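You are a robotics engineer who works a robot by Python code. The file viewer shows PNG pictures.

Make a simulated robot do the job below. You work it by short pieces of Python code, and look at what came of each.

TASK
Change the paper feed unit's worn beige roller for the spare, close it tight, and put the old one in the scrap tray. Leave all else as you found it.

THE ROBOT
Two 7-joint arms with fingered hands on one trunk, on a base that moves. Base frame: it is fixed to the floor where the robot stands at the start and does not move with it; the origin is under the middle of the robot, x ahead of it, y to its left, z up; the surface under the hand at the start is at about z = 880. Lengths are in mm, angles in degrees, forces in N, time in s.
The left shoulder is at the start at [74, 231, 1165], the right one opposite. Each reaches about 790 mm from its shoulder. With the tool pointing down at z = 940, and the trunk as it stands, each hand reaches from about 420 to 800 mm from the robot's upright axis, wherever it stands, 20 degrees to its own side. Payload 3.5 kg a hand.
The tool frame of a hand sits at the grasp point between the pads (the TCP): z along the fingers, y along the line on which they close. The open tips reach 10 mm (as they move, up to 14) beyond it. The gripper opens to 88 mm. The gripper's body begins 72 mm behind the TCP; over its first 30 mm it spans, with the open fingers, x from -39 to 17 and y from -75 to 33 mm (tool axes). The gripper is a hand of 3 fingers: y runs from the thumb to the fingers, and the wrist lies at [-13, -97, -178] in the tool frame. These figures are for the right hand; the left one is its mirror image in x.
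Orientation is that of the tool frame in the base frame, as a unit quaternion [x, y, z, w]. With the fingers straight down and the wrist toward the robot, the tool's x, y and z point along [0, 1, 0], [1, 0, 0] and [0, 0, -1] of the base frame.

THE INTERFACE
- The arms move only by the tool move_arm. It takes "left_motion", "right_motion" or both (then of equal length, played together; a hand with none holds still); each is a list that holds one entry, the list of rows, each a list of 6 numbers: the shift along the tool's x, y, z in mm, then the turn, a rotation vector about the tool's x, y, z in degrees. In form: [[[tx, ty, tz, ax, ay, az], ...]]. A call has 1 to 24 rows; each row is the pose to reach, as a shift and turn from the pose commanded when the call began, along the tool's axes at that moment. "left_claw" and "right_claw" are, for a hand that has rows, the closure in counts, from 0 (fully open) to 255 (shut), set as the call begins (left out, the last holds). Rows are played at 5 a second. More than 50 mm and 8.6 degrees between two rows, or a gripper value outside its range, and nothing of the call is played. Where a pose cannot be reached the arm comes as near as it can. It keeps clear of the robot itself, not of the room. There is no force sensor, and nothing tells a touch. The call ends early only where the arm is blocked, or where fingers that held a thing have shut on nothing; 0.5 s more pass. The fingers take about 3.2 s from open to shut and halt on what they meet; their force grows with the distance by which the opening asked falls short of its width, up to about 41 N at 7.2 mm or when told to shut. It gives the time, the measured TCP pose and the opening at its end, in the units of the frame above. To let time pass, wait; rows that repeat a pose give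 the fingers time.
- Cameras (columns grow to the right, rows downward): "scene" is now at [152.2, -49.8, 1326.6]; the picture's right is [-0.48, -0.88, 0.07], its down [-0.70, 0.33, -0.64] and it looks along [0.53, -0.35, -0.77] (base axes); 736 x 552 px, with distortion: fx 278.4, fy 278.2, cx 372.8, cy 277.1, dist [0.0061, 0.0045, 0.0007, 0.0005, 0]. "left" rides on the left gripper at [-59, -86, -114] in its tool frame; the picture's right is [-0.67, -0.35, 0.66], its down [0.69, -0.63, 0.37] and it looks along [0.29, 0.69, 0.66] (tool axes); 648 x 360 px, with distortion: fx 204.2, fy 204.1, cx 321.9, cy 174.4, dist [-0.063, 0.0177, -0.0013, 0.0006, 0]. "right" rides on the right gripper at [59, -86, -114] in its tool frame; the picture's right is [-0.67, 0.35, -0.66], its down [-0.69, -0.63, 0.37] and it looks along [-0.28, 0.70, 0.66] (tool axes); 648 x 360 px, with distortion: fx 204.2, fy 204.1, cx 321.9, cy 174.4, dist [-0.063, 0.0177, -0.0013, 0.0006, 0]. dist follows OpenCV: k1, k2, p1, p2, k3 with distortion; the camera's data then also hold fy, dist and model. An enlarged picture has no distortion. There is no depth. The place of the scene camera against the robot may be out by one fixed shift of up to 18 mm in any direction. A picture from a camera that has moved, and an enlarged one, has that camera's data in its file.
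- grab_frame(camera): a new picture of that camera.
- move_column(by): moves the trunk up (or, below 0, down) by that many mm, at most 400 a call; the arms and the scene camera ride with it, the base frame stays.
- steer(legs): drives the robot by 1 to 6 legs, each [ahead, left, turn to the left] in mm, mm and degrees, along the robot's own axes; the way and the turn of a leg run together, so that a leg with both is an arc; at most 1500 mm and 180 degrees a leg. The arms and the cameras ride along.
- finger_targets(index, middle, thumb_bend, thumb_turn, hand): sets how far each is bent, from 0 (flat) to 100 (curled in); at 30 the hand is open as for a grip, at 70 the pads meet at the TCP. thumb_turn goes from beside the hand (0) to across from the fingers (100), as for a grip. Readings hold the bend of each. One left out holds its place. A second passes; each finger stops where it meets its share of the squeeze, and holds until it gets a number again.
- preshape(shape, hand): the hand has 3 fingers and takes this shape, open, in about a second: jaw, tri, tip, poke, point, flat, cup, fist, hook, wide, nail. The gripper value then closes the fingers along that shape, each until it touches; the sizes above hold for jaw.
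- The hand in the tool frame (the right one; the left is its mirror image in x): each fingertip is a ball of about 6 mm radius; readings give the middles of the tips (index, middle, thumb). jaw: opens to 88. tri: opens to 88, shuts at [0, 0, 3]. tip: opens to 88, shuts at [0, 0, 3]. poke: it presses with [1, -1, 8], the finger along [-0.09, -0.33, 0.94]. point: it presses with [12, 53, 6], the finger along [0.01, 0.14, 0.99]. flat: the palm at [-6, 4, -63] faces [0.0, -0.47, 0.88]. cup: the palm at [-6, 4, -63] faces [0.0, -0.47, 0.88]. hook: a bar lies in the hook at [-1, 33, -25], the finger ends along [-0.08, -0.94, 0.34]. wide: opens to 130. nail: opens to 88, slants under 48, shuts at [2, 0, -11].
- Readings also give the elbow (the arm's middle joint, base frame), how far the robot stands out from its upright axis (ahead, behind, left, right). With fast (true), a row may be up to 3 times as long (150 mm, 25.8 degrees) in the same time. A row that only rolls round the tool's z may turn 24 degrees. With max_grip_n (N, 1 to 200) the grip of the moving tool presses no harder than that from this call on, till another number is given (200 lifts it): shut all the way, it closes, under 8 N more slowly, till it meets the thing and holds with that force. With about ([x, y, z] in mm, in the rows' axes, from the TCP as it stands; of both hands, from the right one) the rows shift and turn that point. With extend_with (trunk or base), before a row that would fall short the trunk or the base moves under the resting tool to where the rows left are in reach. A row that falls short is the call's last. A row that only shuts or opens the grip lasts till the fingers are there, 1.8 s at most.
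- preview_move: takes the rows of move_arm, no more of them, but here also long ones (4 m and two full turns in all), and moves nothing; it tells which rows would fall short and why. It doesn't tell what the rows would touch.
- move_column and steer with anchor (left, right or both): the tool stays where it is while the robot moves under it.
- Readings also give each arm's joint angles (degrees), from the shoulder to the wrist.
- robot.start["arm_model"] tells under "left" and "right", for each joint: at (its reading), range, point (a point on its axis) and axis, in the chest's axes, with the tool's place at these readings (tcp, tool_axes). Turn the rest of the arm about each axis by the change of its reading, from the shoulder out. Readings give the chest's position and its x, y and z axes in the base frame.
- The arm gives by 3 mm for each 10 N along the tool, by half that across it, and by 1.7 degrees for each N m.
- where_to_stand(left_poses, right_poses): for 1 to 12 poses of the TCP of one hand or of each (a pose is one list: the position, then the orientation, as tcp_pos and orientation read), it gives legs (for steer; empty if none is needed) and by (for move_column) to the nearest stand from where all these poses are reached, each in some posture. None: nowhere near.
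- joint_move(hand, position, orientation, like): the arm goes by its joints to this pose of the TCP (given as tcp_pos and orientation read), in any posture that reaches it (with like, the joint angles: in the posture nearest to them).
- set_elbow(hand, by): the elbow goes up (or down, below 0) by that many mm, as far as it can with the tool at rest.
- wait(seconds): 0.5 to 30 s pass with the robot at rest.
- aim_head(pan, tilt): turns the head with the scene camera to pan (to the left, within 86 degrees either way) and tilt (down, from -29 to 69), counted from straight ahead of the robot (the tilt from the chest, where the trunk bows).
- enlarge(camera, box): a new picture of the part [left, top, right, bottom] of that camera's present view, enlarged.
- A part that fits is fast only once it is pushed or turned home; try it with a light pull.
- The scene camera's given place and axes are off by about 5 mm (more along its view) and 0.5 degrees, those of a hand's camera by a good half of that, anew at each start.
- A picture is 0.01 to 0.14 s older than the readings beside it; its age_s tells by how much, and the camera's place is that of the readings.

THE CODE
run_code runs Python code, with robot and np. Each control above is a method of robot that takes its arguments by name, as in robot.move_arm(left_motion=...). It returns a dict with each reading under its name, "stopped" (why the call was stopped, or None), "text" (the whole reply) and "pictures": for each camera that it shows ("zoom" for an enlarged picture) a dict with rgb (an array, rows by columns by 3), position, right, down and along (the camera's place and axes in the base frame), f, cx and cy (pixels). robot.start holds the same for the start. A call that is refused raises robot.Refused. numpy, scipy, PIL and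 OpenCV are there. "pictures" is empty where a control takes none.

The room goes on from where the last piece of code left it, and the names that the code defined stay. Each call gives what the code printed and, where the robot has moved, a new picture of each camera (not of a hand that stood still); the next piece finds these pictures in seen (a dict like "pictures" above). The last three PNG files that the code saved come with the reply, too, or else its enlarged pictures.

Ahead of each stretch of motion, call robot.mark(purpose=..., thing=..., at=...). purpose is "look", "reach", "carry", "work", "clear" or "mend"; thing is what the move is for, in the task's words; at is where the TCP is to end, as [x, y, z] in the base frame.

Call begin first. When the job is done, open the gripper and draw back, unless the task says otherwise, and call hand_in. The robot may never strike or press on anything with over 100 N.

Request:
begin()

```text
The code runs in /workdir/runs/start0.
time_s: 0.0
left_tcp_pos: [467.6, -34.5, 1129.6]
left_orientation: [0.707, 0.707, 0.0, -0.001]
left_grip_width: 87.4
left_shape: jaw
left_bend: [30.0, 30.0, 30.0, 97.0]
left_fingertips: [[-5.3, 48.1, 2.4], [9.7, 51.0, 2.2], [-0.8, -49.9, 0.9]]
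left_joint angles: [127.6, 39.9, -83.7, 102.9, -126.0, 99.4, -118.8]
left_elbow: [327.9, 263.8, 1327.8]
right_tcp_pos: [310.1, -455.1, 1107.7]
right_orientation: [0.707, 0.707, 0.0, -0.002]
right_grip_width: 87.8
right_shape: jaw
right_bend: [30.0, 30.0, 30.0, 97.0]
right_fingertips: [[5.1, 48.3, 2.3], [-8.9, 50.4, 2.9], [-0.1, -49.7, 0.7]]
right_joint angles: [85.1, 146.9, -70.3, 130.3, 132.7, -62.8, 23.1]
right_elbow: [-79.4, -466.1, 1270.7]
trunk travel left (down, up): [-219.0, 235.0]
robot x, y, heading: [0.8, -0.6, 0.2]
stands out: [530.0, 230.0, 317.0, 543.0]
chest position: [16.8, -3.3, 1141.5]
chest axes: [[0.9889, 0.0002, -0.1488], [0.0, 1.0, 0.0015], [0.1488, -0.0015, 0.9889]]
head pan, tilt: [-28.9, 42.8]
at 0 s; pictures: scene, right, left
```

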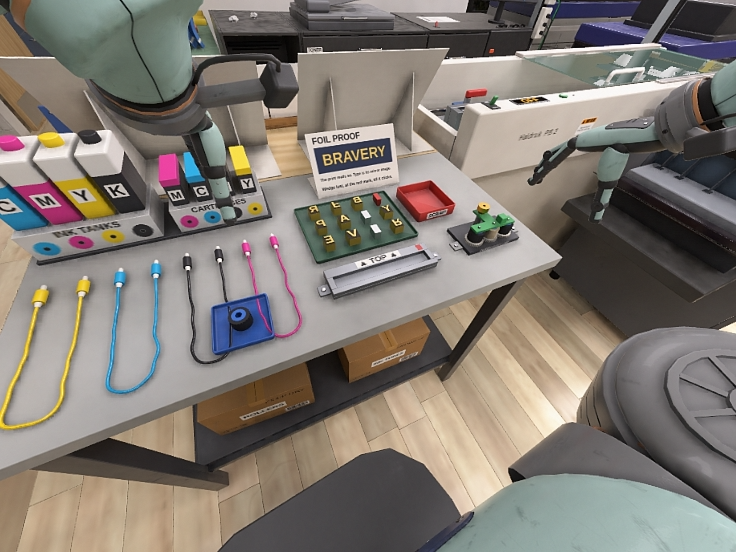

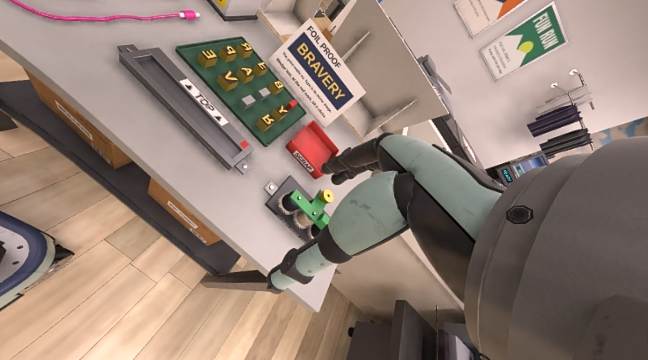

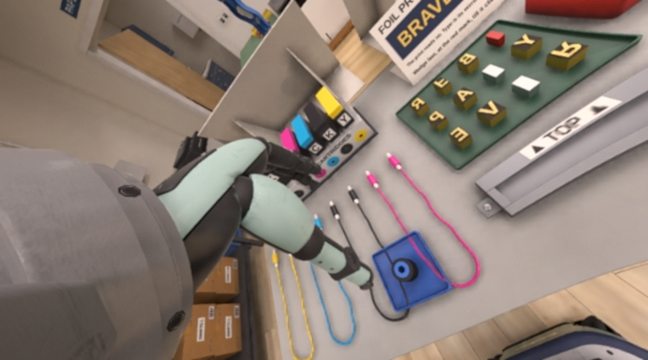

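```python
from PIL import Image
import cv2
def save(p,name):
    Image.fromarray(p['rgb']).save(name)
r=robot.enlarge(camera='scene',box=[430,180,540,265]); z1=r['pictures']['zoom']; save(z1,'z1.png')
print(r['text'])
r=robot.enlarge(camera='right',box=[255,165,355,245]); z2=r['pictures']['zoom']; save(z2,'z2.png')
r=robot.enlarge(camera='scene',box=[185,275,305,365]); z3=r['pictures']['zoom']; save(z3,'z3.png')
print({k:v for k,v in z1.items() if k!='rgb'}, z1['rgb'].shape)
print(robot.start.keys())
print(robot.start['arm_model'])
```

```text
6.48 times; it has an f, cx and cy of its own
{'position': array([ 152.2,  -49.8, 1326.6]), 'right': array([-0.4774, -0.8758,  0.0705]), 'down': array([-0.6973,  0.3288, -0.6369]), 'along': array([ 0.5346, -0.3533, -0.7677]), 'f': 1802.8, 'cx': -356.3, 'cy': 628.6, 'age_s': 0.043} (550, 736, 3)
dict_keys(['stopped', 'text', 'time_s', 'left_tcp_pos', 'left_orientation', 'left_grip_width', 'left_shape', 'left_bend', 'left_fingertips', 'left_joint angles', 'left_elbow', 'right_tcp_pos', 'right_orientation', 'right_grip_width', 'right_shape', 'right_bend', 'right_fingertips', 'right_joint angles', 'right_elbow', 'trunk travel left (down, up)', 'robot x, y, heading', 'stands out', 'chest position', 'chest axes', 'head pan, tilt', 'pictures', 'arm_model'])
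{'left': {'at': [127.64, 39.92, -83.73, 102.86, -126.02, 99.42, -118.78], 'range': [[-66.0, 170.0], [-23.0, 147.0], [-147.0, 147.0], [2.0, 144.0], [-164.0, 164.0], [-164.0, 164.0], [-172.0, 172.0]], 'point': [[37.6, 174.7, 0.7], [53.3, 232.7, 31.3], [119.2, 251.1, 90.3], [279.7, 266.0, 229.1], [308.1, 174.7, 237.9], [321.5, -18.0, 216.7], [360.8, -18.2, 178.3]], 'axis': [[0.0004, -0.9558, -0.2941], [-0.6123, -0.2327, 0.7556], [-0.729, -0.2036, -0.6535], [0.6421, 0.1275, -0.756], [-0.069, 0.9917, 0.1086], [0.1733, 0.4188, 0.8914], [-0.715, 0.0022, 0.6991]], 'slides': [False, False, False, False, False, False, False], 'tcp': [444.0, -31.2, 55.5], 'tool_axes': [[0.0007, 1.0, -0.0023], [0.9886, -0.0004, 0.1503], [0.1503, -0.0024, -0.9886]]}, 'right': {'at': [85.07, 146.93, -70.28, 130.27, 132.74, -62.75, 23.14], 'range': [[-66.0, 170.0], [-23.0, 147.0], [-147.0, 147.0], [2.0, 144.0], [-164.0, 164.0], [-164.0, 164.0], [-172.0, 172.0]], 'point': [[37.5, -171.3, 1.2], [57.3, -233.3, 18.7], [-0.3, -298.1, 44.0], [-113.1, -463.7, 115.7], [-23.2, -480.7, 144.4], [168.1, -463.7, 174.8], [207.4, -463.8, 136.3]], 'axis': [[-0.0008, -0.9549, 0.297], [-0.0842, -0.2958, -0.9515], [-0.6377, -0.7177, 0.2796], [-0.1792, 0.4912, 0.8524], [0.9838, 0.0873, 0.1565], [0.5958, -0.7962, -0.1054], [0.7146, -0.0008, -0.6996]], 'slides': [False, False, False, False, False, False, False], 'tcp': [290.5, -451.2, 13.5], 'tool_axes': [[-0.0005, 1.0, -0.0016], [0.9887, 0.0007, 0.1497], [0.1497, -0.0015, -0.9887]]}}
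at 0 s; pictures: z1.png, z2.png, z3.png
```

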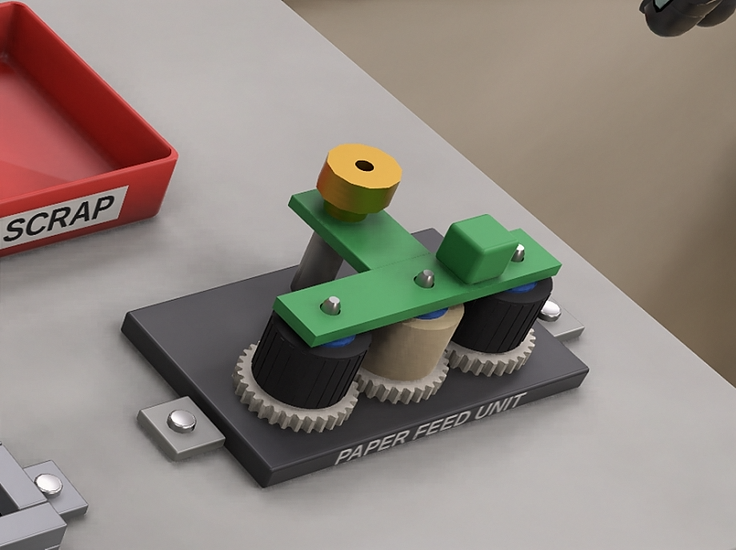

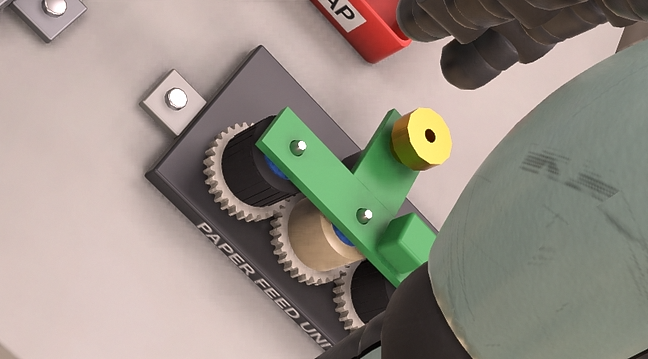

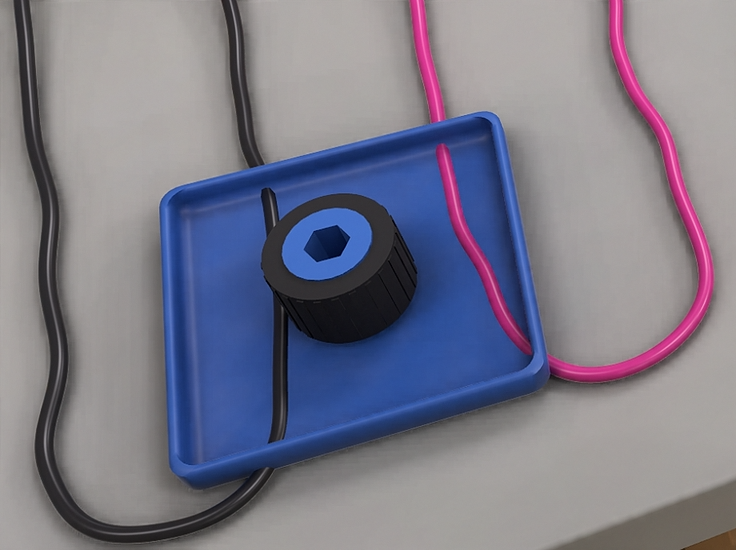

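```python
from scipy.spatial.transform import Rotation as R
def zoom(cam,box,name=None):
    z=robot.enlarge(camera=cam,box=list(map(int,box)))['pictures']['zoom']
    if name: save(z,name)
    return z
def ray(p,u,v):
    f=p['f']; fy=p.get('fy',f)
    x=(u-p['cx'])/f; y=(v-p['cy'])/fy
    if p.get('dist') is not None:
        K=np.array([[f,0,p['cx']],[0,fy,p['cy']],[0,0,1]])
        x,y=cv2.undistortPoints(np.array([[[u,v]]],float),K,np.array(p['dist'],float))[0,0]
    d=np.array(p['right'])*x+np.array(p['down'])*y+np.array(p['along'])
    return np.array(p['position'],float), d/np.linalg.norm(d)
def onz(p,u,v,z):
    o,d=ray(p,u,v); return o+d*(z-o[2])/d[2]
def tri(*obs):
    A=np.zeros((3,3));b=np.zeros(3);rs=[]
    for p,u,v in obs:
        o,d=ray(p,u,v); M=np.eye(3)-np.outer(d,d); A+=M;b+=M@o; rs.append((o,M))
    X=np.linalg.solve(A,b)
    return X,[round(float(np.linalg.norm(M@(X-o))),2) for o,M in rs]
def proj(p,X):
    X=np.atleast_2d(np.array(X,float))-p['position']
    x=X@np.array(p['right']);y=X@np.array(p['down']);z=X@np.array(p['along'])
    x=x/z;y=y/z
    if p.get('dist') is not None:
        k1,k2,p1,p2,k3=p['dist']; r2=x*x+y*y; k=1+k1*r2+k2*r2*r2+k3*r2**3
        x,y=x*k+2*p1*x*y+p2*(r2+2*x*x), y*k+p1*(r2+2*y*y)+2*p2*x*y
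    return np.c_[x*p['f']+p['cx'], y*p.get('fy',p['f'])+p['cy']]
np.set_printoptions(precision=2,suppress=True)
for n,a,b in [('nut',(364,165),(430,135)),('pinL',(332,299),(301,146)),('pinM',(426,273),(367,214)),('bolt',(181,419),(176,97)),('plateFL',(274,298),(288,107)),('plateNL',(312,338),(256,144)),('basecornerNL',(273,471),(146,174)),('basecornerFL',(129,312),(261,45)),('bolt2',(49,483),(55,6)),('plateT',(293,195),(391,109))]:
    print(n,*tri((z1,*a),(z2,*b)))
z4=zoom('scene',[458,196,520,250],'z4.png')
z5=zoom('left',[365,222,460,315],'z5.png')
z6=zoom('scene',[380,160,570,300],'z6.png')
print({k:v for k,v in robot.start['pictures']['right'].items() if k!='rgb'})
```

```text
nut [ 475.56 -542.61  962.35] [5.65, 5.65]
pinL [ 435.88 -499.36  947.8 ] [5.89, 5.89]
pinM [ 432.19 -538.37  949.04] [5.67, 5.67]
bolt [ 442.1  -455.9   905.13] [5.5, 5.5]
plateFL [ 449.59 -487.96  942.04] [5.43, 5.43]
plateNL [ 426.38 -484.75  942.9 ] [6.53, 6.53]
basecornerNL [ 404.46 -463.82  910.16] [6.46, 6.46]
basecornerFL [ 493.15 -472.31  906.89] [5.67, 5.67]
bolt2 [ 437.28 -395.78  903.53] [5.78, 5.78]
plateT [ 487.51 -528.85  944.79] [6.26, 6.26]
{'position': array([ 221.9, -395.8, 1222.1]), 'right': array([ 0.35, -0.67,  0.65]), 'down': array([-0.63, -0.68, -0.37]), 'along': array([ 0.69, -0.28, -0.66]), 'f': 204.2, 'cx': 321.9, 'cy': 174.4, 'fy': 204.1, 'dist': array([-0.06,  0.02, -0.  ,  0.  ,  0.  ]), 'model': 'radial', 'age_s': 0.042}
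at 0 s; pictures: z4.png, z5.png, z6.png
```

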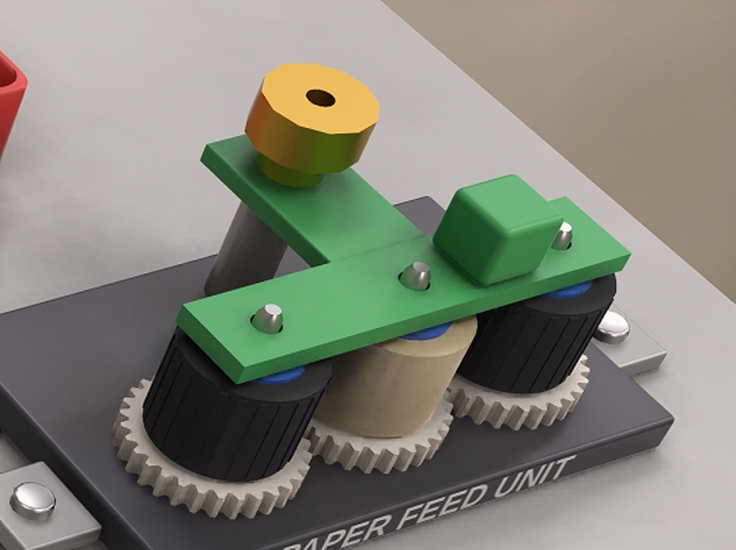

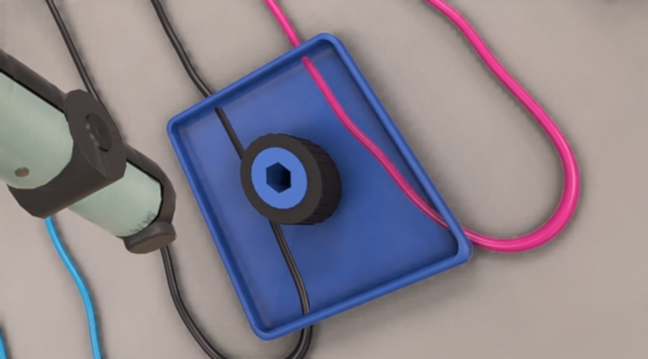

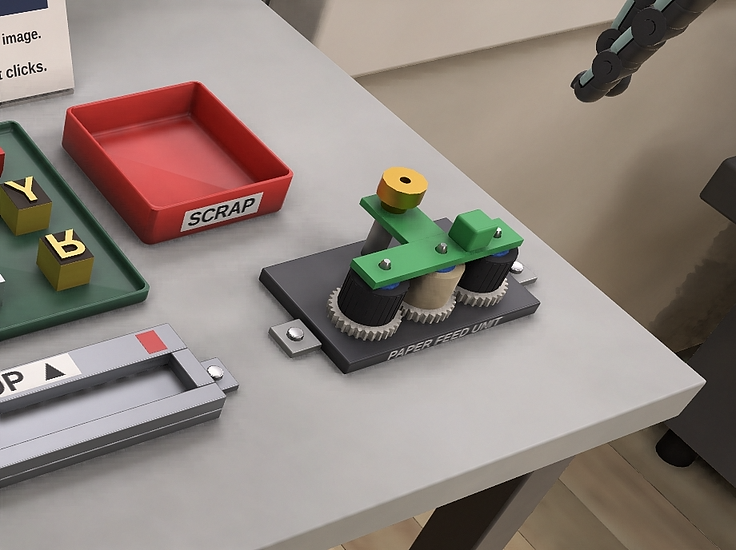

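```python
zs=zoom('scene',[285,180,445,300],'a.png')
zr=zoom('right',[110,25,330,180],'b.png')
zl=zoom('left',[380,5,648,225],'c.png')
for z in (zs,zr,zl): print({k:v for k,v in z.items() if k!='rgb'}, z['rgb'].shape)
```

```text
{'position': array([ 152.2,  -49.8, 1326.6]), 'right': array([-0.48, -0.88,  0.07]), 'down': array([-0.7 ,  0.33, -0.64]), 'along': array([ 0.53, -0.35, -0.77]), 'f': 1276.0, 'cx': 403.9, 'cy': 445.3, 'age_s': 0.043} (550, 736, 3)
{'position': array([ 221.9, -395.8, 1222.1]), 'right': array([ 0.35, -0.67,  0.65]), 'down': array([-0.63, -0.68, -0.37]), 'along': array([ 0.69, -0.28, -0.66]), 'f': 447.6, 'cx': 560.9, 'cy': 345.6, 'age_s': 0.042} (359, 648, 3)
{'position': array([ 380.9,  -93.6, 1242.3]), 'right': array([-0.35, -0.67, -0.66]), 'down': array([-0.63,  0.69, -0.37]), 'along': array([ 0.69,  0.28, -0.66]), 'f': 316.7, 'cx': 92.2, 'cy': 276.5, 'age_s': 0.03} (359, 648, 3)
at 0 s; pictures: a.png, b.png, c.png
```

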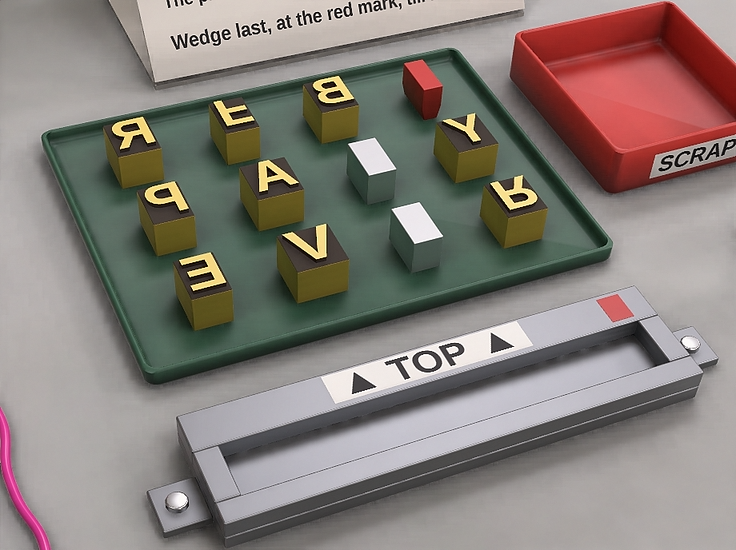

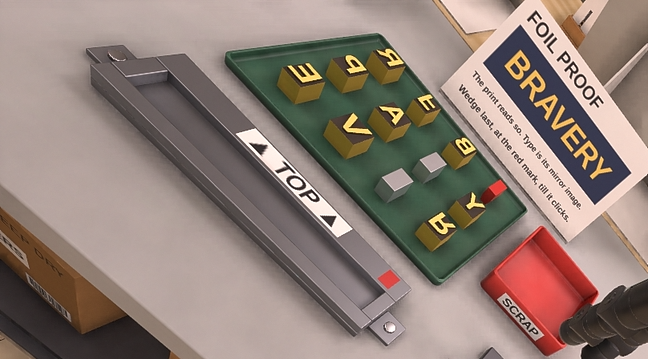

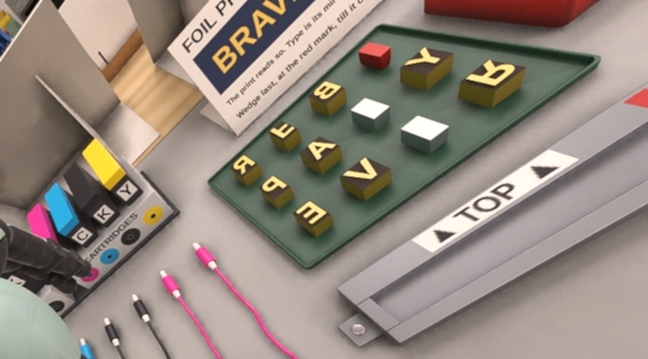

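```python
from scipy.optimize import least_squares
obs={
'white1':[('s',zs,371,155.5),('r',zr,433,162.5),('l',zl,370,108)],
'white2':[('s',zs,416,222),('r',zr,397,180),('l',zl,425,127)],
'redtop':[('s',zs,422,74),('r',zr,498,186),('l',zl,375,49)],
'boltL':[('s',zs,177,500),('r',zr,117,54),('l',zl,358,328)],
'lab1':[('s',zs,322,377),('r',zr,254,128),('l',zl,412,239)],
'lab2':[('s',zs,335,403),('r',zr,235,134),('l',zl,432,253)],
'lab3':[('s',zs,516,321),('r',zr,352,228),('l',zl,550,148)],
'lab4':[('s',zs,533,344),('r',zr,337,237),('l',zl,580,159)],
'cardL':[('s',zs,157,82),('r',zr,441,88),('l',zl,237,134)],
'railFL':[('s',zs,177,418),('r',zr,184,53),('l',zl,337,288)],
'boltR':[('s',zs,690,343),('r',zr,390,326)],
'redmark':[('s',zs,615,308),('r',zr,389,279)],
'nut':[('s',z1,364,165),('r',z2,430,135)],
'pinL':[('s',z1,333,299),('r',z2,301,146)],
'pinM':[('s',z1,427,273),('r',z2,367,214)],
'bolt':[('s',z1,181,419),('r',z2,176,97)],
'plateFL':[('s',z1,276,297),('r',z2,288,107)],
'plateNL':[('s',z1,314,337),('r',z2,257,144)],
'baseNL':[('s',z1,273,471),('r',z2,146,174)],
'baseFL':[('s',z1,129,312),('r',z2,261,45)],
'plateT':[('s',z1,293,195),('r',z2,391,109)],
'spare':[('s',z3,327,243),('l',z5,278,177)],
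}
# fingertips seen by the scene camera
zf=zoom('scene',[515,140,635,230],'a.png')
zg=zoom('scene',[190,165,280,232],'b.png')
S=robot.start
def pose(r,h): return np.array(r[h+'_tcp_pos'],float), R.from_quat(r[h+'_orientation'])
for h,z in (('right',zf),('left',zg)):
    p,Q=pose(S,h); T=p+Q.apply(S[h+'_fingertips']); print(h,T,proj(z,T))
def adj(p,c):
    q=dict(p); M=np.array([p['right'],p['down'],p['along']],float).T
    q['position']=np.array(p['position'],float)+M@c[:3]
    M2=M@R.from_rotvec(np.radians(c[3:6])).as_matrix()
    q['right'],q['down'],q['along']=M2.T
    return q
names=list(obs)
def res(x):
    C={'s':x[0:6],'r':x[6:12],'l':x[12:18]}
    out=[C['s'][:3]/11,C['s'][3:]/0.4,C['r'][:3]/2,C['r'][3:]/0.25,C['l'][:3]/2,C['l'][3:]/0.25]
    for i,n in enumerate(names):
        X=x[18+3*i:21+3*i]
        for c,z,u,v in obs[n]: out.append((proj(adj(z,C[c]),X)[0]-[u,v])/1.0)
    return np.concatenate(out)
x0=np.r_[np.zeros(18),np.concatenate([tri(*[(z,u,v) for c,z,u,v in obs[n]])[0] for n in names])]
sol=least_squares(res,x0); x=sol.x
print(x[:18].reshape(3,6), np.sqrt(np.mean(sol.fun**2)))
for i,n in enumerate(names): print(n,x[18+3*i:21+3*i])
```

```text
right [[ 358.39 -449.99 1105.28]
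 [ 360.49 -463.99 1104.63]
 [ 260.4  -455.2  1107.14]] [[ 96.02 293.77]
 [126.01 279.58]
 [467.96 519.16]]
left [[ 515.7   -39.8  1127.12]
 [ 518.6   -24.8  1127.34]
 [ 417.7   -35.3  1128.77]] [[192.04 101.84]
 [ 79.39 111.05]
 [282.56 490.06]]
[[-4.7  10.98 -3.94 -0.1   0.07  0.1 ]
 [ 0.32 -0.28  2.87  0.01  0.15  0.03]
 [-0.78  1.01 -2.4  -0.04  0.2   0.07]] 0.5904618301575487
white1 [ 613.7  -311.74  904.47]
white2 [ 557.84 -307.87  904.56]
redtop [ 663.28 -369.73  907.73]
boltL [ 461.27 -139.76  887.49]
lab1 [ 489.21 -221.18  898.74]
lab2 [ 473.03 -219.85  897.9 ]
lab3 [ 482.11 -320.17  899.68]
lab4 [ 465.56 -319.17  899.4 ]
cardL [ 741.88 -242.37  886.76]
railFL [ 495.62 -154.55  896.98]
boltR [ 442.06 -396.46  889.33]
redmark [ 469.69 -368.89  899.31]
nut [ 479.17 -546.94  951.91]
pinL [ 439.81 -503.83  935.43]
pinM [ 435.97 -544.02  936.59]
bolt [ 447.18 -459.6   890.24]
plateFL [ 453.14 -491.68  930.56]
plateNL [ 430.53 -489.34  930.29]
baseNL [ 409.21 -468.31  894.16]
baseFL [ 498.68 -475.92  893.48]
plateT [ 491.94 -533.26  933.58]
spare [456.19  11.6  909.03]
at 0 s; pictures: a.png, b.png
```

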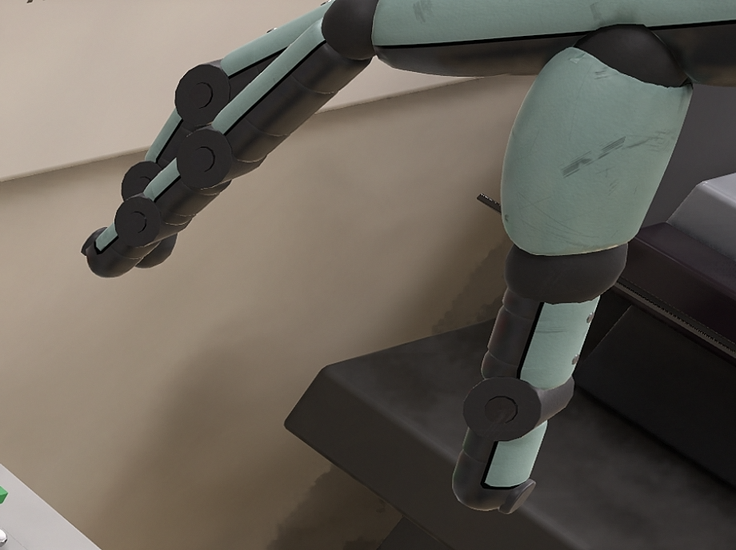

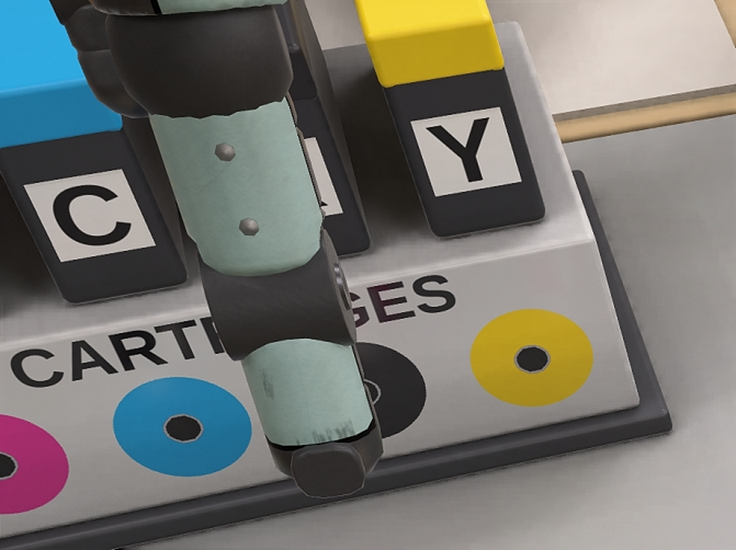

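```python
CAL={'scene':x[0:6].copy(),'right':x[6:12].copy(),'left':x[12:18].copy()}
for h,z in (('right',zf),('left',zg)):
    p,Q=pose(S,h); T=p+Q.apply(S[h+'_fingertips']); print(h,proj(adj(z,CAL['scene']),T))
def overlay(z,pts,name,rad=None,col=(255,0,0)):
    im=z['rgb'].copy()
    for X in np.atleast_2d(pts):
        u,v=proj(z,X)[0]
        cv2.drawMarker(im,(int(round(u)),int(round(v))),col,cv2.MARKER_CROSS,8,1)
        if rad:
            d=X-z['position']; d/=np.linalg.norm(d); a=np.cross(d,[0.3,0.2,0.9]); a/=np.linalg.norm(a); b=np.cross(d,a)
            t=np.linspace(0,2*np.pi,40)[:,None]
            P=proj(z,X+rad*(a*np.cos(t)+b*np.sin(t)))
            cv2.polylines(im,[np.round(P*16).astype(np.int32)],True,col,1,cv2.LINE_AA,4)
    Image.fromarray(im).save(name)
zh=zoom('right',[230,150,400,305]); p,Q=pose(S,'right'); T=p+Q.apply(S['right_fingertips']); overlay(zh,T,'a.png',6); print(proj(zh,T),proj(adj(zh,CAL['right']),T))
zi=zoom('left',[260,140,420,305]); p,Q=pose(S,'left'); T=p+Q.apply(S['left_fingertips']); overlay(zi,T,'b.png',6); print(proj(zi,T),proj(adj(zi,CAL['left']),T))
zoom('scene',[480,60,736,380],'c.png')
sc=adj(S['pictures']['scene'],CAL['scene'])
for n,u,v,z in [('printer foot',553,278,0),('printer base',625,335,0),('table corner',562,257,880),('table far corner',437,152,880),('table edge',0,468,880),('table edge',300,355,880),('leg',443,380,0)]:
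    print(n,onz(sc,u,v,z))
```

```text
right [[102.71 250.46]
 [132.24 236.96]
 [471.78 467.59]]
left [[231.63  36.05]
 [120.58  44.59]
 [330.69 407.67]]
[[358.72  40.98]
 [381.14  61.54]
 [256.54 279.83]] [[357.    41.52]
 [379.77  62.36]
 [252.09 286.71]]
[[266.49  60.03]
 [241.85  79.32]
 [366.76 287.8 ]] [[266.98  57.57]
 [242.59  76.71]
 [366.55 279.22]]
printer foot [  549.34 -1712.3      0.  ]
printer base [   80.89 -1733.4      0.  ]
table corner [ 314.41 -675.86  880.  ]
table far corner [ 841.75 -707.44  880.  ]
table edge [383.65 304.64 880.  ]
table edge [356.97 -55.72 880.  ]
leg [ 352.66 -646.92    0.  ]
at 0 s; pictures: a.png, b.png, c.png
```

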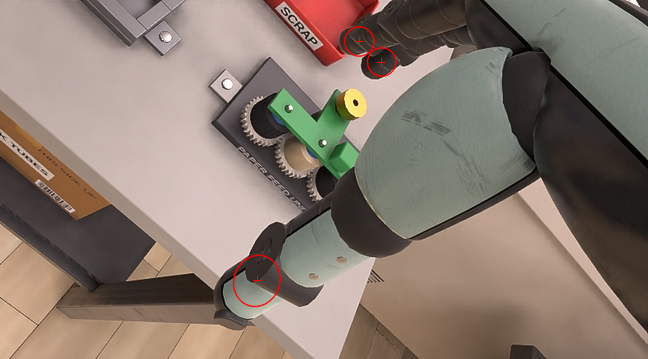

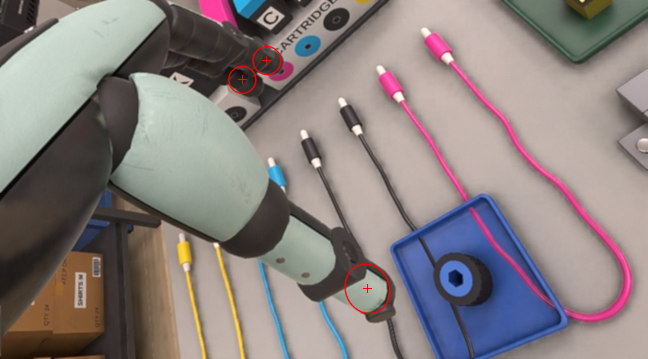

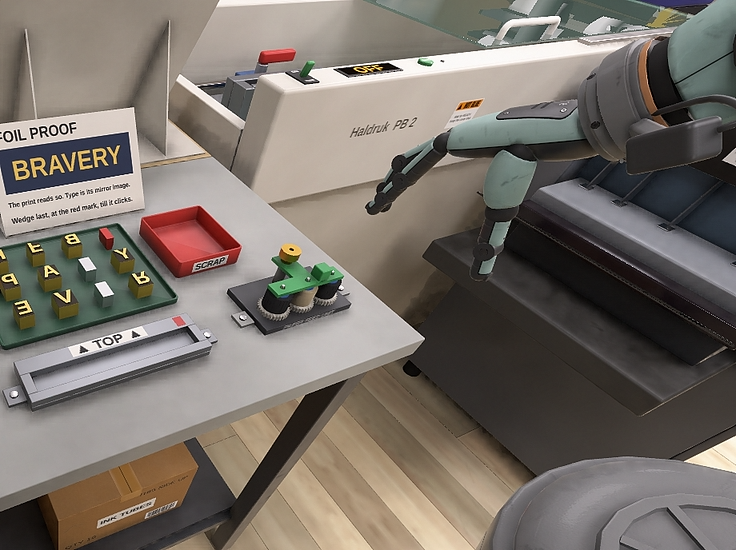

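```python
AM=S['arm_model']
def fk(h,q):
    m=AM[h]; Rr=np.eye(3); t=np.zeros(3); pts=[]; axs=[]
    for i in range(7):
        a=np.array(m['axis'][i]); p=np.array(m['point'][i])
        pts.append(Rr@p+t); axs.append(Rr@a)
        Ri=R.from_rotvec(a/np.linalg.norm(a)*np.radians(q[i]-m['at'][i])).as_matrix()
        t=t+Rr@(p-Ri@p); Rr=Rr@Ri
    return Rr@np.array(m['tcp'])+t, Rr@np.array(m['tool_axes']).T, np.array(pts), np.array(axs)
Q0=R.from_matrix(np.array([[0,1,0],[1,0,0],[0,0,-1]],float).T)
def ori(psi,tilt=0):
    return R.from_euler('z',psi,degrees=True)*Q0*R.from_euler('x',tilt,degrees=True)
Cp=np.array(S['chest position']); Ca=np.array(S['chest axes']).T
def ik(h,P,Q,q0):
    Pc=Ca.T@(np.array(P)-Cp); Qc=Ca.T@Q.as_matrix(); rg=np.array(AM[h]['range'])
    def f(q):
        p,Rm,_,_=fk(h,q)
        return np.r_[p-Pc,R.from_matrix(Rm@Qc.T).as_rotvec()*300,(q-q0)*0.01]
    s=least_squares(f,np.clip(q0,rg[:,0]+3.1,rg[:,1]-3.1),bounds=(rg[:,0]+3,rg[:,1]-3),max_nfev=40)
    return s.x,np.linalg.norm(s.fun[:6])
for P in ([480,-547,946],[490,-300,946],[500,-150,946],[500,-60,946]):
    q=np.array(S['right_joint angles']); p0=np.array(S['right_tcp_pos'])
    for s in np.linspace(0,1,6): q,e=ik('right',p0+(P-p0)*s,ori(0),q)
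    out=[]
    for sg in (1,-1):
        qq=q.copy(); a=0
        while abs(a)<300:
            q2,e=ik('right',P,ori(a+10*sg),qq)
            if e>1: break
            a+=10*sg; qq=q2
        out.append((a,qq.round(),(Ca@fk('right',qq)[2][3]+Cp).round()))
    print(P,q.round(),out)
rc=adj(S['pictures']['right'],CAL['right']); lc=adj(S['pictures']['left'],CAL['left'])
for z in (0,100,250): print(onz(rc,72,258,z),onz(rc,50,235,z),onz(lc,530,345,z),onz(lc,600,325,z))
def rows_to(h,poses,cur):
    p0,Qc=cur
    return [list(np.r_[Qc.inv().apply(np.array(p)-p0),np.degrees((Qc.inv()*Q).as_rotvec())]) for p,Q in poses]
r=robot.preview_move(right_motion=[rows_to('right',[([479,-547,990],ori(a)) for a in (0,-30,-60,-90,-120,-150)],pose(S,'right'))]); print(r['text'])
r=robot.preview_move(right_motion=[rows_to('right',[([479,-547,990],ori(a)) for a in (0,30,60,90,120,150)],pose(S,'right'))]); print(r)
```

```text
[480, -547, 946] [  87.  107. -102.   93.  118.  -35.    6.] [(90, array([  64.,   69.,  -36.,   28.,  161., -141.,  -59.]), array([ 260., -476., 1121.])), (-130, array([ 114.,   70., -141.,   70.,  138., -101.,  169.]), array([ 280., -435., 1257.]))]
[490, -300, 946] [ 86.  91. -86. 124.  74. -62.  85.] [(120, array([  69.,   68.,  -56.,   77.,  161., -116.,  -57.]), array([ 275., -463., 1125.])), (-80, array([ 132.,   52., -142.,  108.,  117.,  -82.,  169.]), array([ 306., -338., 1327.]))]
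[500, -150, 946] [ 81.  63. -71. 122.  79. -93. 110.] [(140, array([  80.,   46.,  -60.,   72.,  160., -122.,  -54.]), array([ 347., -366., 1112.])), (-80, array([ 136.,   24., -140.,   96.,  140.,  -79.,  169.]), array([ 324., -191., 1331.]))]
[500, -60, 946] [-63. 144.  72. 125.  75. -58. 109.] [(0, array([-63., 144.,  72., 125.,  75., -58., 109.]), array([ 242., -428., 1268.])), (0, array([-63., 144.,  72., 125.,  75., -58., 109.]), array([ 242., -428., 1268.]))]
[ 202.42 -186.69    0.  ] [229.16 -77.61   0.  ] [197.85  31.41   0.  ] [ 182.64 -185.12    0.  ]
[ 204.2  -203.89  100.  ] [ 228.75 -103.74  100.  ] [212.4  21.4 100. ] [ 198.42 -177.72  100.  ]
[ 206.88 -229.69  250.  ] [ 228.14 -142.95  250.  ] [234.23   6.39 250.  ] [ 222.08 -166.62  250.  ]
right hand would fall short: row 6 (row 6: joint 3, 7 at its end (1 is at the shoulder); short by 2.0 mm and 13.0 degrees; another posture of the arm reaches the last pose; with extend_with the robot looks for a place from which the rows are in reach)
right fingertips at the last pose, as now bent (base frame): [[436.0, -574.0, 991.0], [428.0, -563.0, 990.0], [519.0, -520.0, 993.0]]
{'stopped': None, 'text': 'right hand would fall short: row 5, 6 (row 5: joint 5, 6 at its end (1 is at the shoulder); short by 1.0 mm and 31.0 degrees; no clear posture reaches the last pose from here; it does with the base 100.0 mm ahead and 0.0 to the left; it does with the tool turned by [-15.0, -26.0, 0.0] degrees about the base axes; with extend_with the robot looks for a place from which the rows are in reach)\nright fingertips at the last pose, as now bent (base frame): [[431.0, -525.0, 991.0], [437.0, -513.0, 990.0], [520.0, -570.0, 993.0]]', 'right hand would fall short': 'row 5, 6 (row 5: joint 5, 6 at its end (1 is at the shoulder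); short by 1.0 mm and 31.0 degrees; no clear posture reaches the last pose from here; it does with the base 100.0 mm ahead and 0.0 to the left; it does with the tool turned by [-15.0, -26.0, 0.0] degrees about the base axes; with extend_with the robot looks for a place from which the rows are in reach)', 'right fingertips at the last pose, as now bent (base frame)': [[431.0, -525.0, 991.0], [437.0, -513.0, 990.0], [520.0, -570.0, 993.0]], 'pictures': {}}
at 0 s; pictures: scene
```

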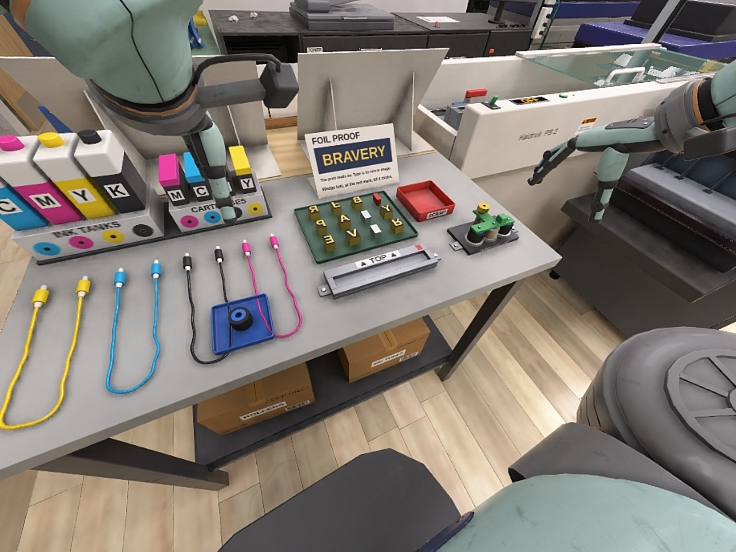

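```python
def cz(cam,X,half,name=None):
    # zoom round a base-frame point; half = half width in px
    p=robot.grab_frame(camera=cam)['pictures'][cam]
    u,v=proj(adj(p,CAL[cam]),X)[0]; H,W=p['rgb'].shape[:2]; hh=half*H/W
    u=np.clip(u,half,W-half); v=np.clip(v,hh,H-hh)
    return zoom(cam,[round(u-half),round(v-hh),round(u+half),round(v+hh)],name)
def topview(z,c,zz,size=60,ppm=10):
    n=int(size*ppm); g=(np.arange(n)-n/2)/ppm
    Yg,Xg=np.meshgrid(c[1]-g,c[0]-g)
    P=proj(z,np.c_[Xg.ravel(),Yg.ravel(),np.full(n*n,zz)]).astype(np.float32)
    return cv2.remap(z['rgb'],P[:,0].reshape(n,n),P[:,1].reshape(n,n),cv2.INTER_CUBIC)
sp_s=cz('scene',[456,11.6,900],30); sp_l=cz('left',[456,11.6,900],30)
a=topview(adj(sp_s,CAL['scene']),[456.2,11.6],909,50); b=topview(adj(sp_l,CAL['left']),[456.2,11.6],909,50)
Image.fromarray(np.hstack([a,b])).save('a.png'); save(sp_s,'b.png')
u_s0=z4; u_r0=cz('right',[450,-540,925],48,'c.png')
robot.mark(purpose='look',thing='the way to the paper feed unit',at=S['right_tcp_pos'])
r=robot.aim_head(pan=-80,tilt=45); print(r['text'])
```

```text
time_s: 1.6
left_tcp_pos: [468.1, -34.4, 1129.6]
left_orientation: [0.707, 0.707, 0.0, -0.002]
left_grip_width: 87.4
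left_shape: jaw
left_bend: [30.0, 30.0, 30.0, 97.0]
left_fingertips: [[-5.3, 48.1, 2.4], [9.7, 51.0, 2.2], [-0.8, -49.9, 0.9]]
left_joint angles: [127.6, 39.9, -83.8, 102.7, -126.0, 99.4, -118.9]
left_elbow: [327.9, 263.8, 1327.8]
right_tcp_pos: [309.6, -455.3, 1107.9]
right_orientation: [0.707, 0.707, 0.0, -0.002]
right_grip_width: 87.6
right_shape: jaw
right_bend: [30.0, 30.0, 30.0, 97.0]
right_fingertips: [[5.1, 48.3, 2.3], [-8.9, 50.4, 2.9], [-0.1, -49.7, 0.7]]
right_joint angles: [85.1, 147.0, -70.3, 130.2, 132.9, -62.9, 23.0]
right_elbow: [-77.5, -465.4, 1273.3]
trunk travel left (down, up): [-219.0, 235.0]
robot x, y, heading: [0.8, -0.6, 0.2]
stands out: [531.0, 230.0, 317.0, 543.0]
chest position: [16.8, -3.4, 1141.5]
chest axes: [[0.9889, 0.0002, -0.1488], [0.0, 1.0, 0.0015], [0.1488, -0.0015, 0.9889]]
head pan, tilt: [-79.9, 45.1]
at 2 s; pictures: scene, a.png, b.png, c.png
```

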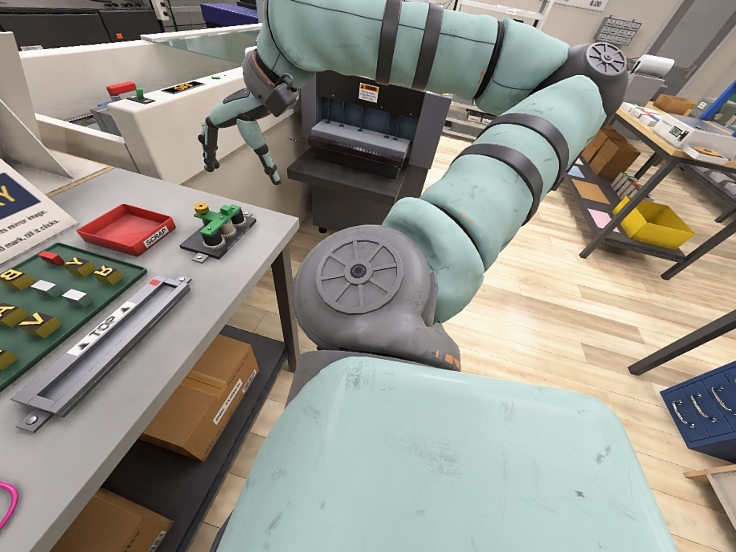

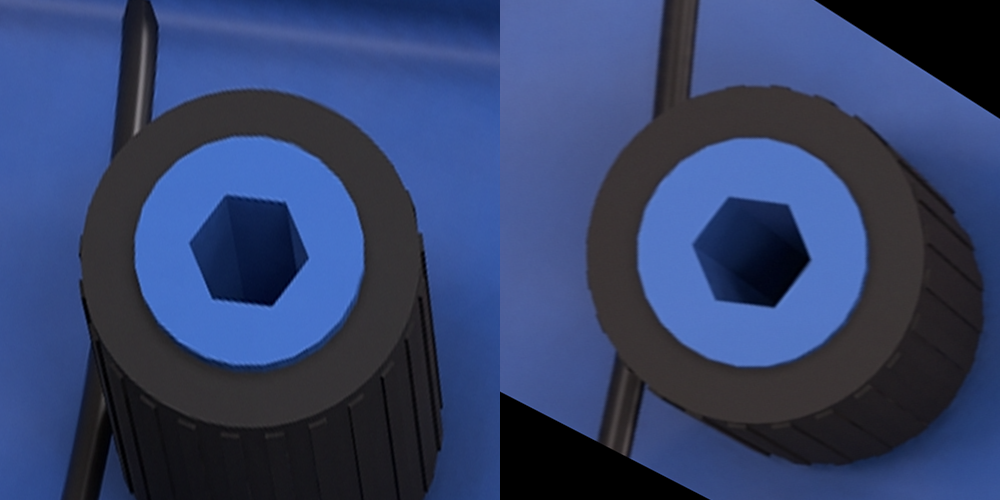

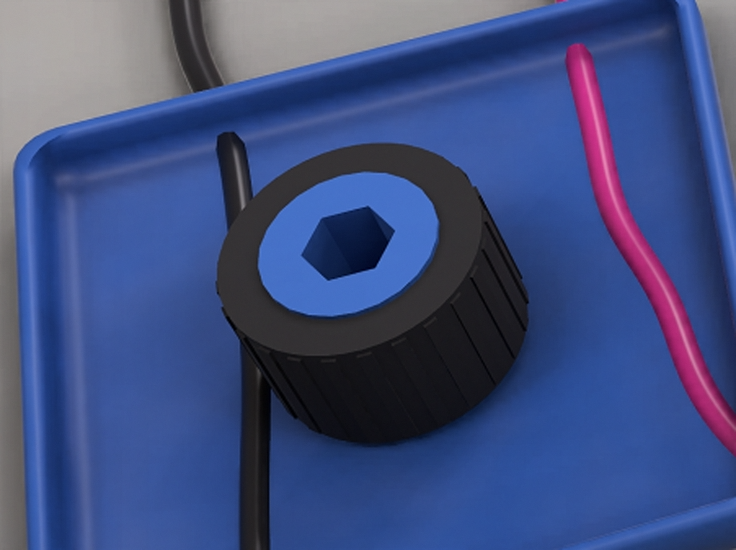

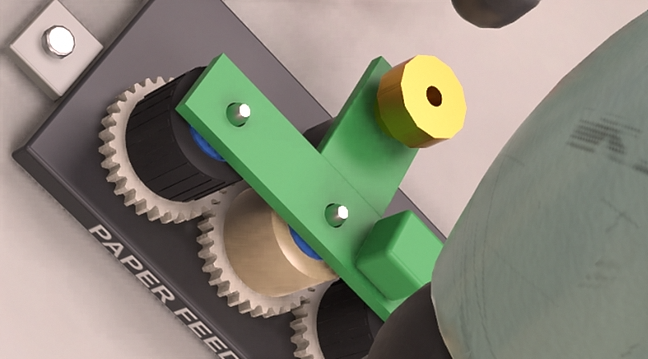

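```python
robot.mark(purpose='reach',thing='paper feed unit',at=[275,-870,1108])
r=robot.steer(legs=[[-35,-415,0]]); print(r['stopped'])
r=robot.aim_head(pan=-15,tilt=42); print(r['text']); L=r
u_s1=cz('scene',[450,-545,920],60,'a.png')
nut_s1=cz('scene',[479,-547,940],25,'b.png')
```

```text
None
time_s: 6.4
left_tcp_pos: [430.9, -451.7, 1128.1]
left_orientation: [0.709, 0.705, 0.0, -0.001]
left_grip_width: 87.4
left_shape: jaw
left_bend: [30.0, 30.0, 30.0, 97.0]
left_fingertips: [[-5.3, 48.1, 2.4], [9.7, 51.0, 2.2], [-0.8, -49.9, 0.9]]
left_joint angles: [127.6, 39.9, -83.8, 102.7, -126.0, 99.4, -118.9]
left_elbow: [293.6, -151.4, 1327.8]
right_tcp_pos: [268.0, -869.4, 1109.3]
right_orientation: [0.709, 0.705, -0.001, -0.002]
right_grip_width: 87.6
right_shape: jaw
right_bend: [30.0, 30.0, 30.0, 97.0]
right_fingertips: [[5.1, 48.3, 2.3], [-8.9, 50.4, 2.9], [-0.1, -49.7, 0.7]]
right_joint angles: [85.0, 146.9, -70.3, 130.2, 132.8, -62.8, 23.1]
right_elbow: [-115.6, -880.2, 1274.7]
trunk travel left (down, up): [-219.0, 235.0]
robot x, y, heading: [-35.2, -415.0, -0.5]
stands out: [531.0, 230.0, 317.0, 543.0]
chest position: [-19.5, -417.1, 1141.6]
chest axes: [[0.9888, -0.0071, -0.1488], [0.0074, 1.0, 0.0015], [0.1488, -0.0026, 0.9889]]
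head pan, tilt: [-15.0, 42.0]
at 6 s; pictures: scene, right, left, a.png, b.png
```

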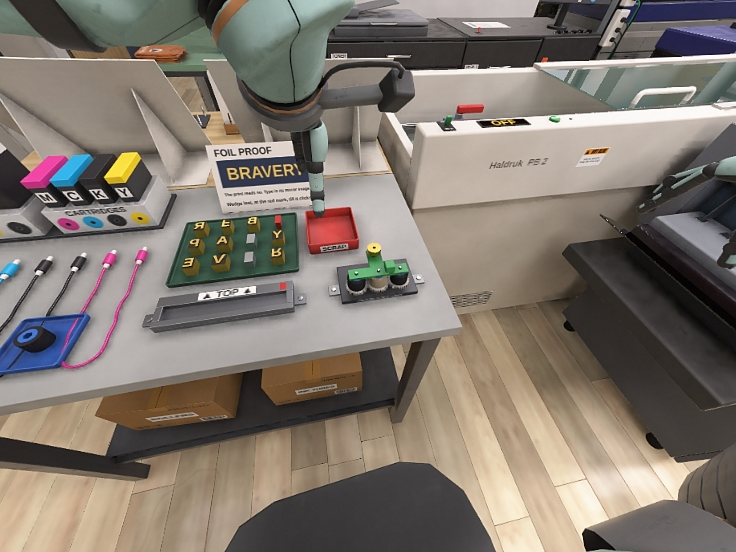

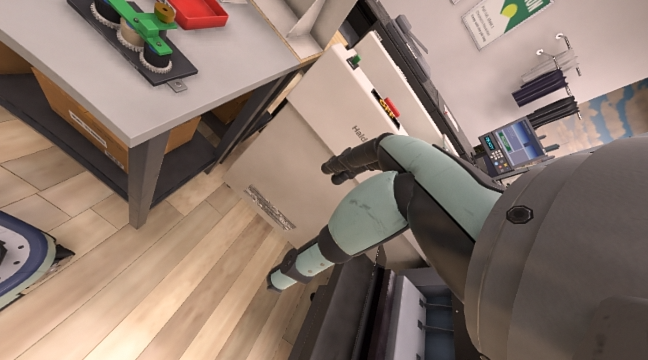

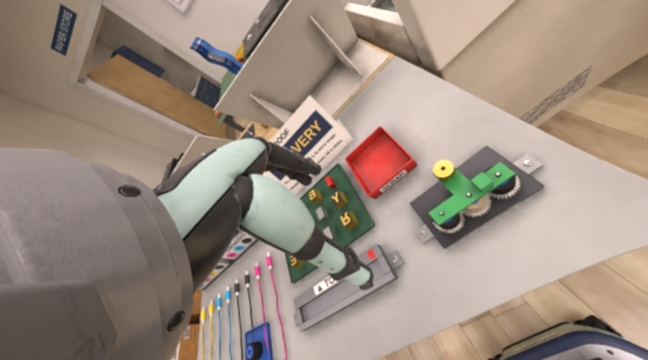

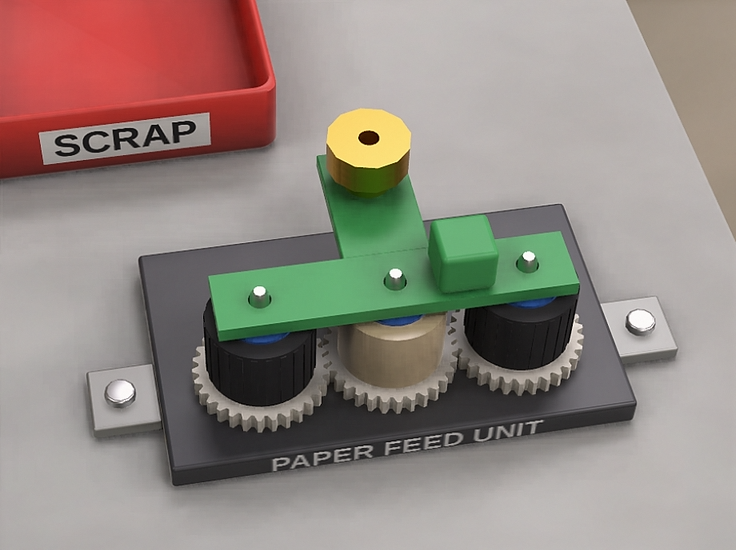

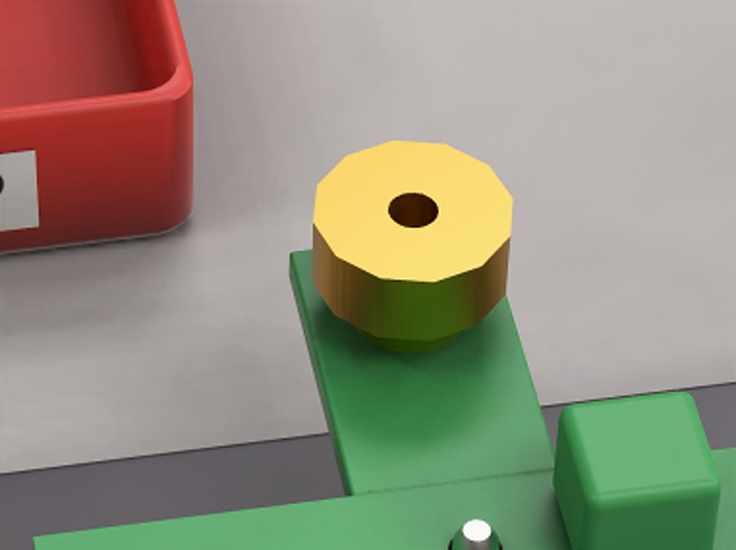

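```python
u_l1=cz('left',[450,-545,915],90,'a.png')
u_r1=cz('right',[450,-545,915],90,'b.png')
u_l1b=cz('left',[450,-545,935],60,'c.png')
for z in (u_s1,u_l1,u_r1,u_l1b): print({k:v for k,v in z.items() if k!='rgb'})
```

```text
{'position': array([ 125.8, -443. , 1326.5]), 'right': array([-0.26, -0.96,  0.04]), 'down': array([-0.75,  0.18, -0.64]), 'along': array([ 0.61, -0.2 , -0.77]), 'f': 1701.8, 'cx': 360.8, 'cy': 318.7, 'age_s': 0.022}
{'position': array([ 343. , -510.9, 1244.3]), 'right': array([-0.36, -0.67, -0.66]), 'down': array([-0.63,  0.69, -0.36]), 'along': array([ 0.69,  0.28, -0.66]), 'f': 686.6, 'cx': -165.9, 'cy': 111.9, 'age_s': 0.042}
{'position': array([ 183.2, -813.2, 1223.5]), 'right': array([ 0.35, -0.67,  0.65]), 'down': array([-0.63, -0.68, -0.37]), 'along': array([ 0.69, -0.29, -0.66]), 'f': 677.5, 'cx': 956.8, 'cy': 610.8, 'age_s': 0.021}
{'position': array([ 343. , -510.9, 1244.3]), 'right': array([-0.36, -0.67, -0.66]), 'down': array([-0.63,  0.69, -0.36]), 'along': array([ 0.69,  0.28, -0.66]), 'f': 1026.1, 'cx': -390.5, 'cy': 100.9, 'age_s': 0.042}
at 6 s; pictures: a.png, b.png, c.png
```

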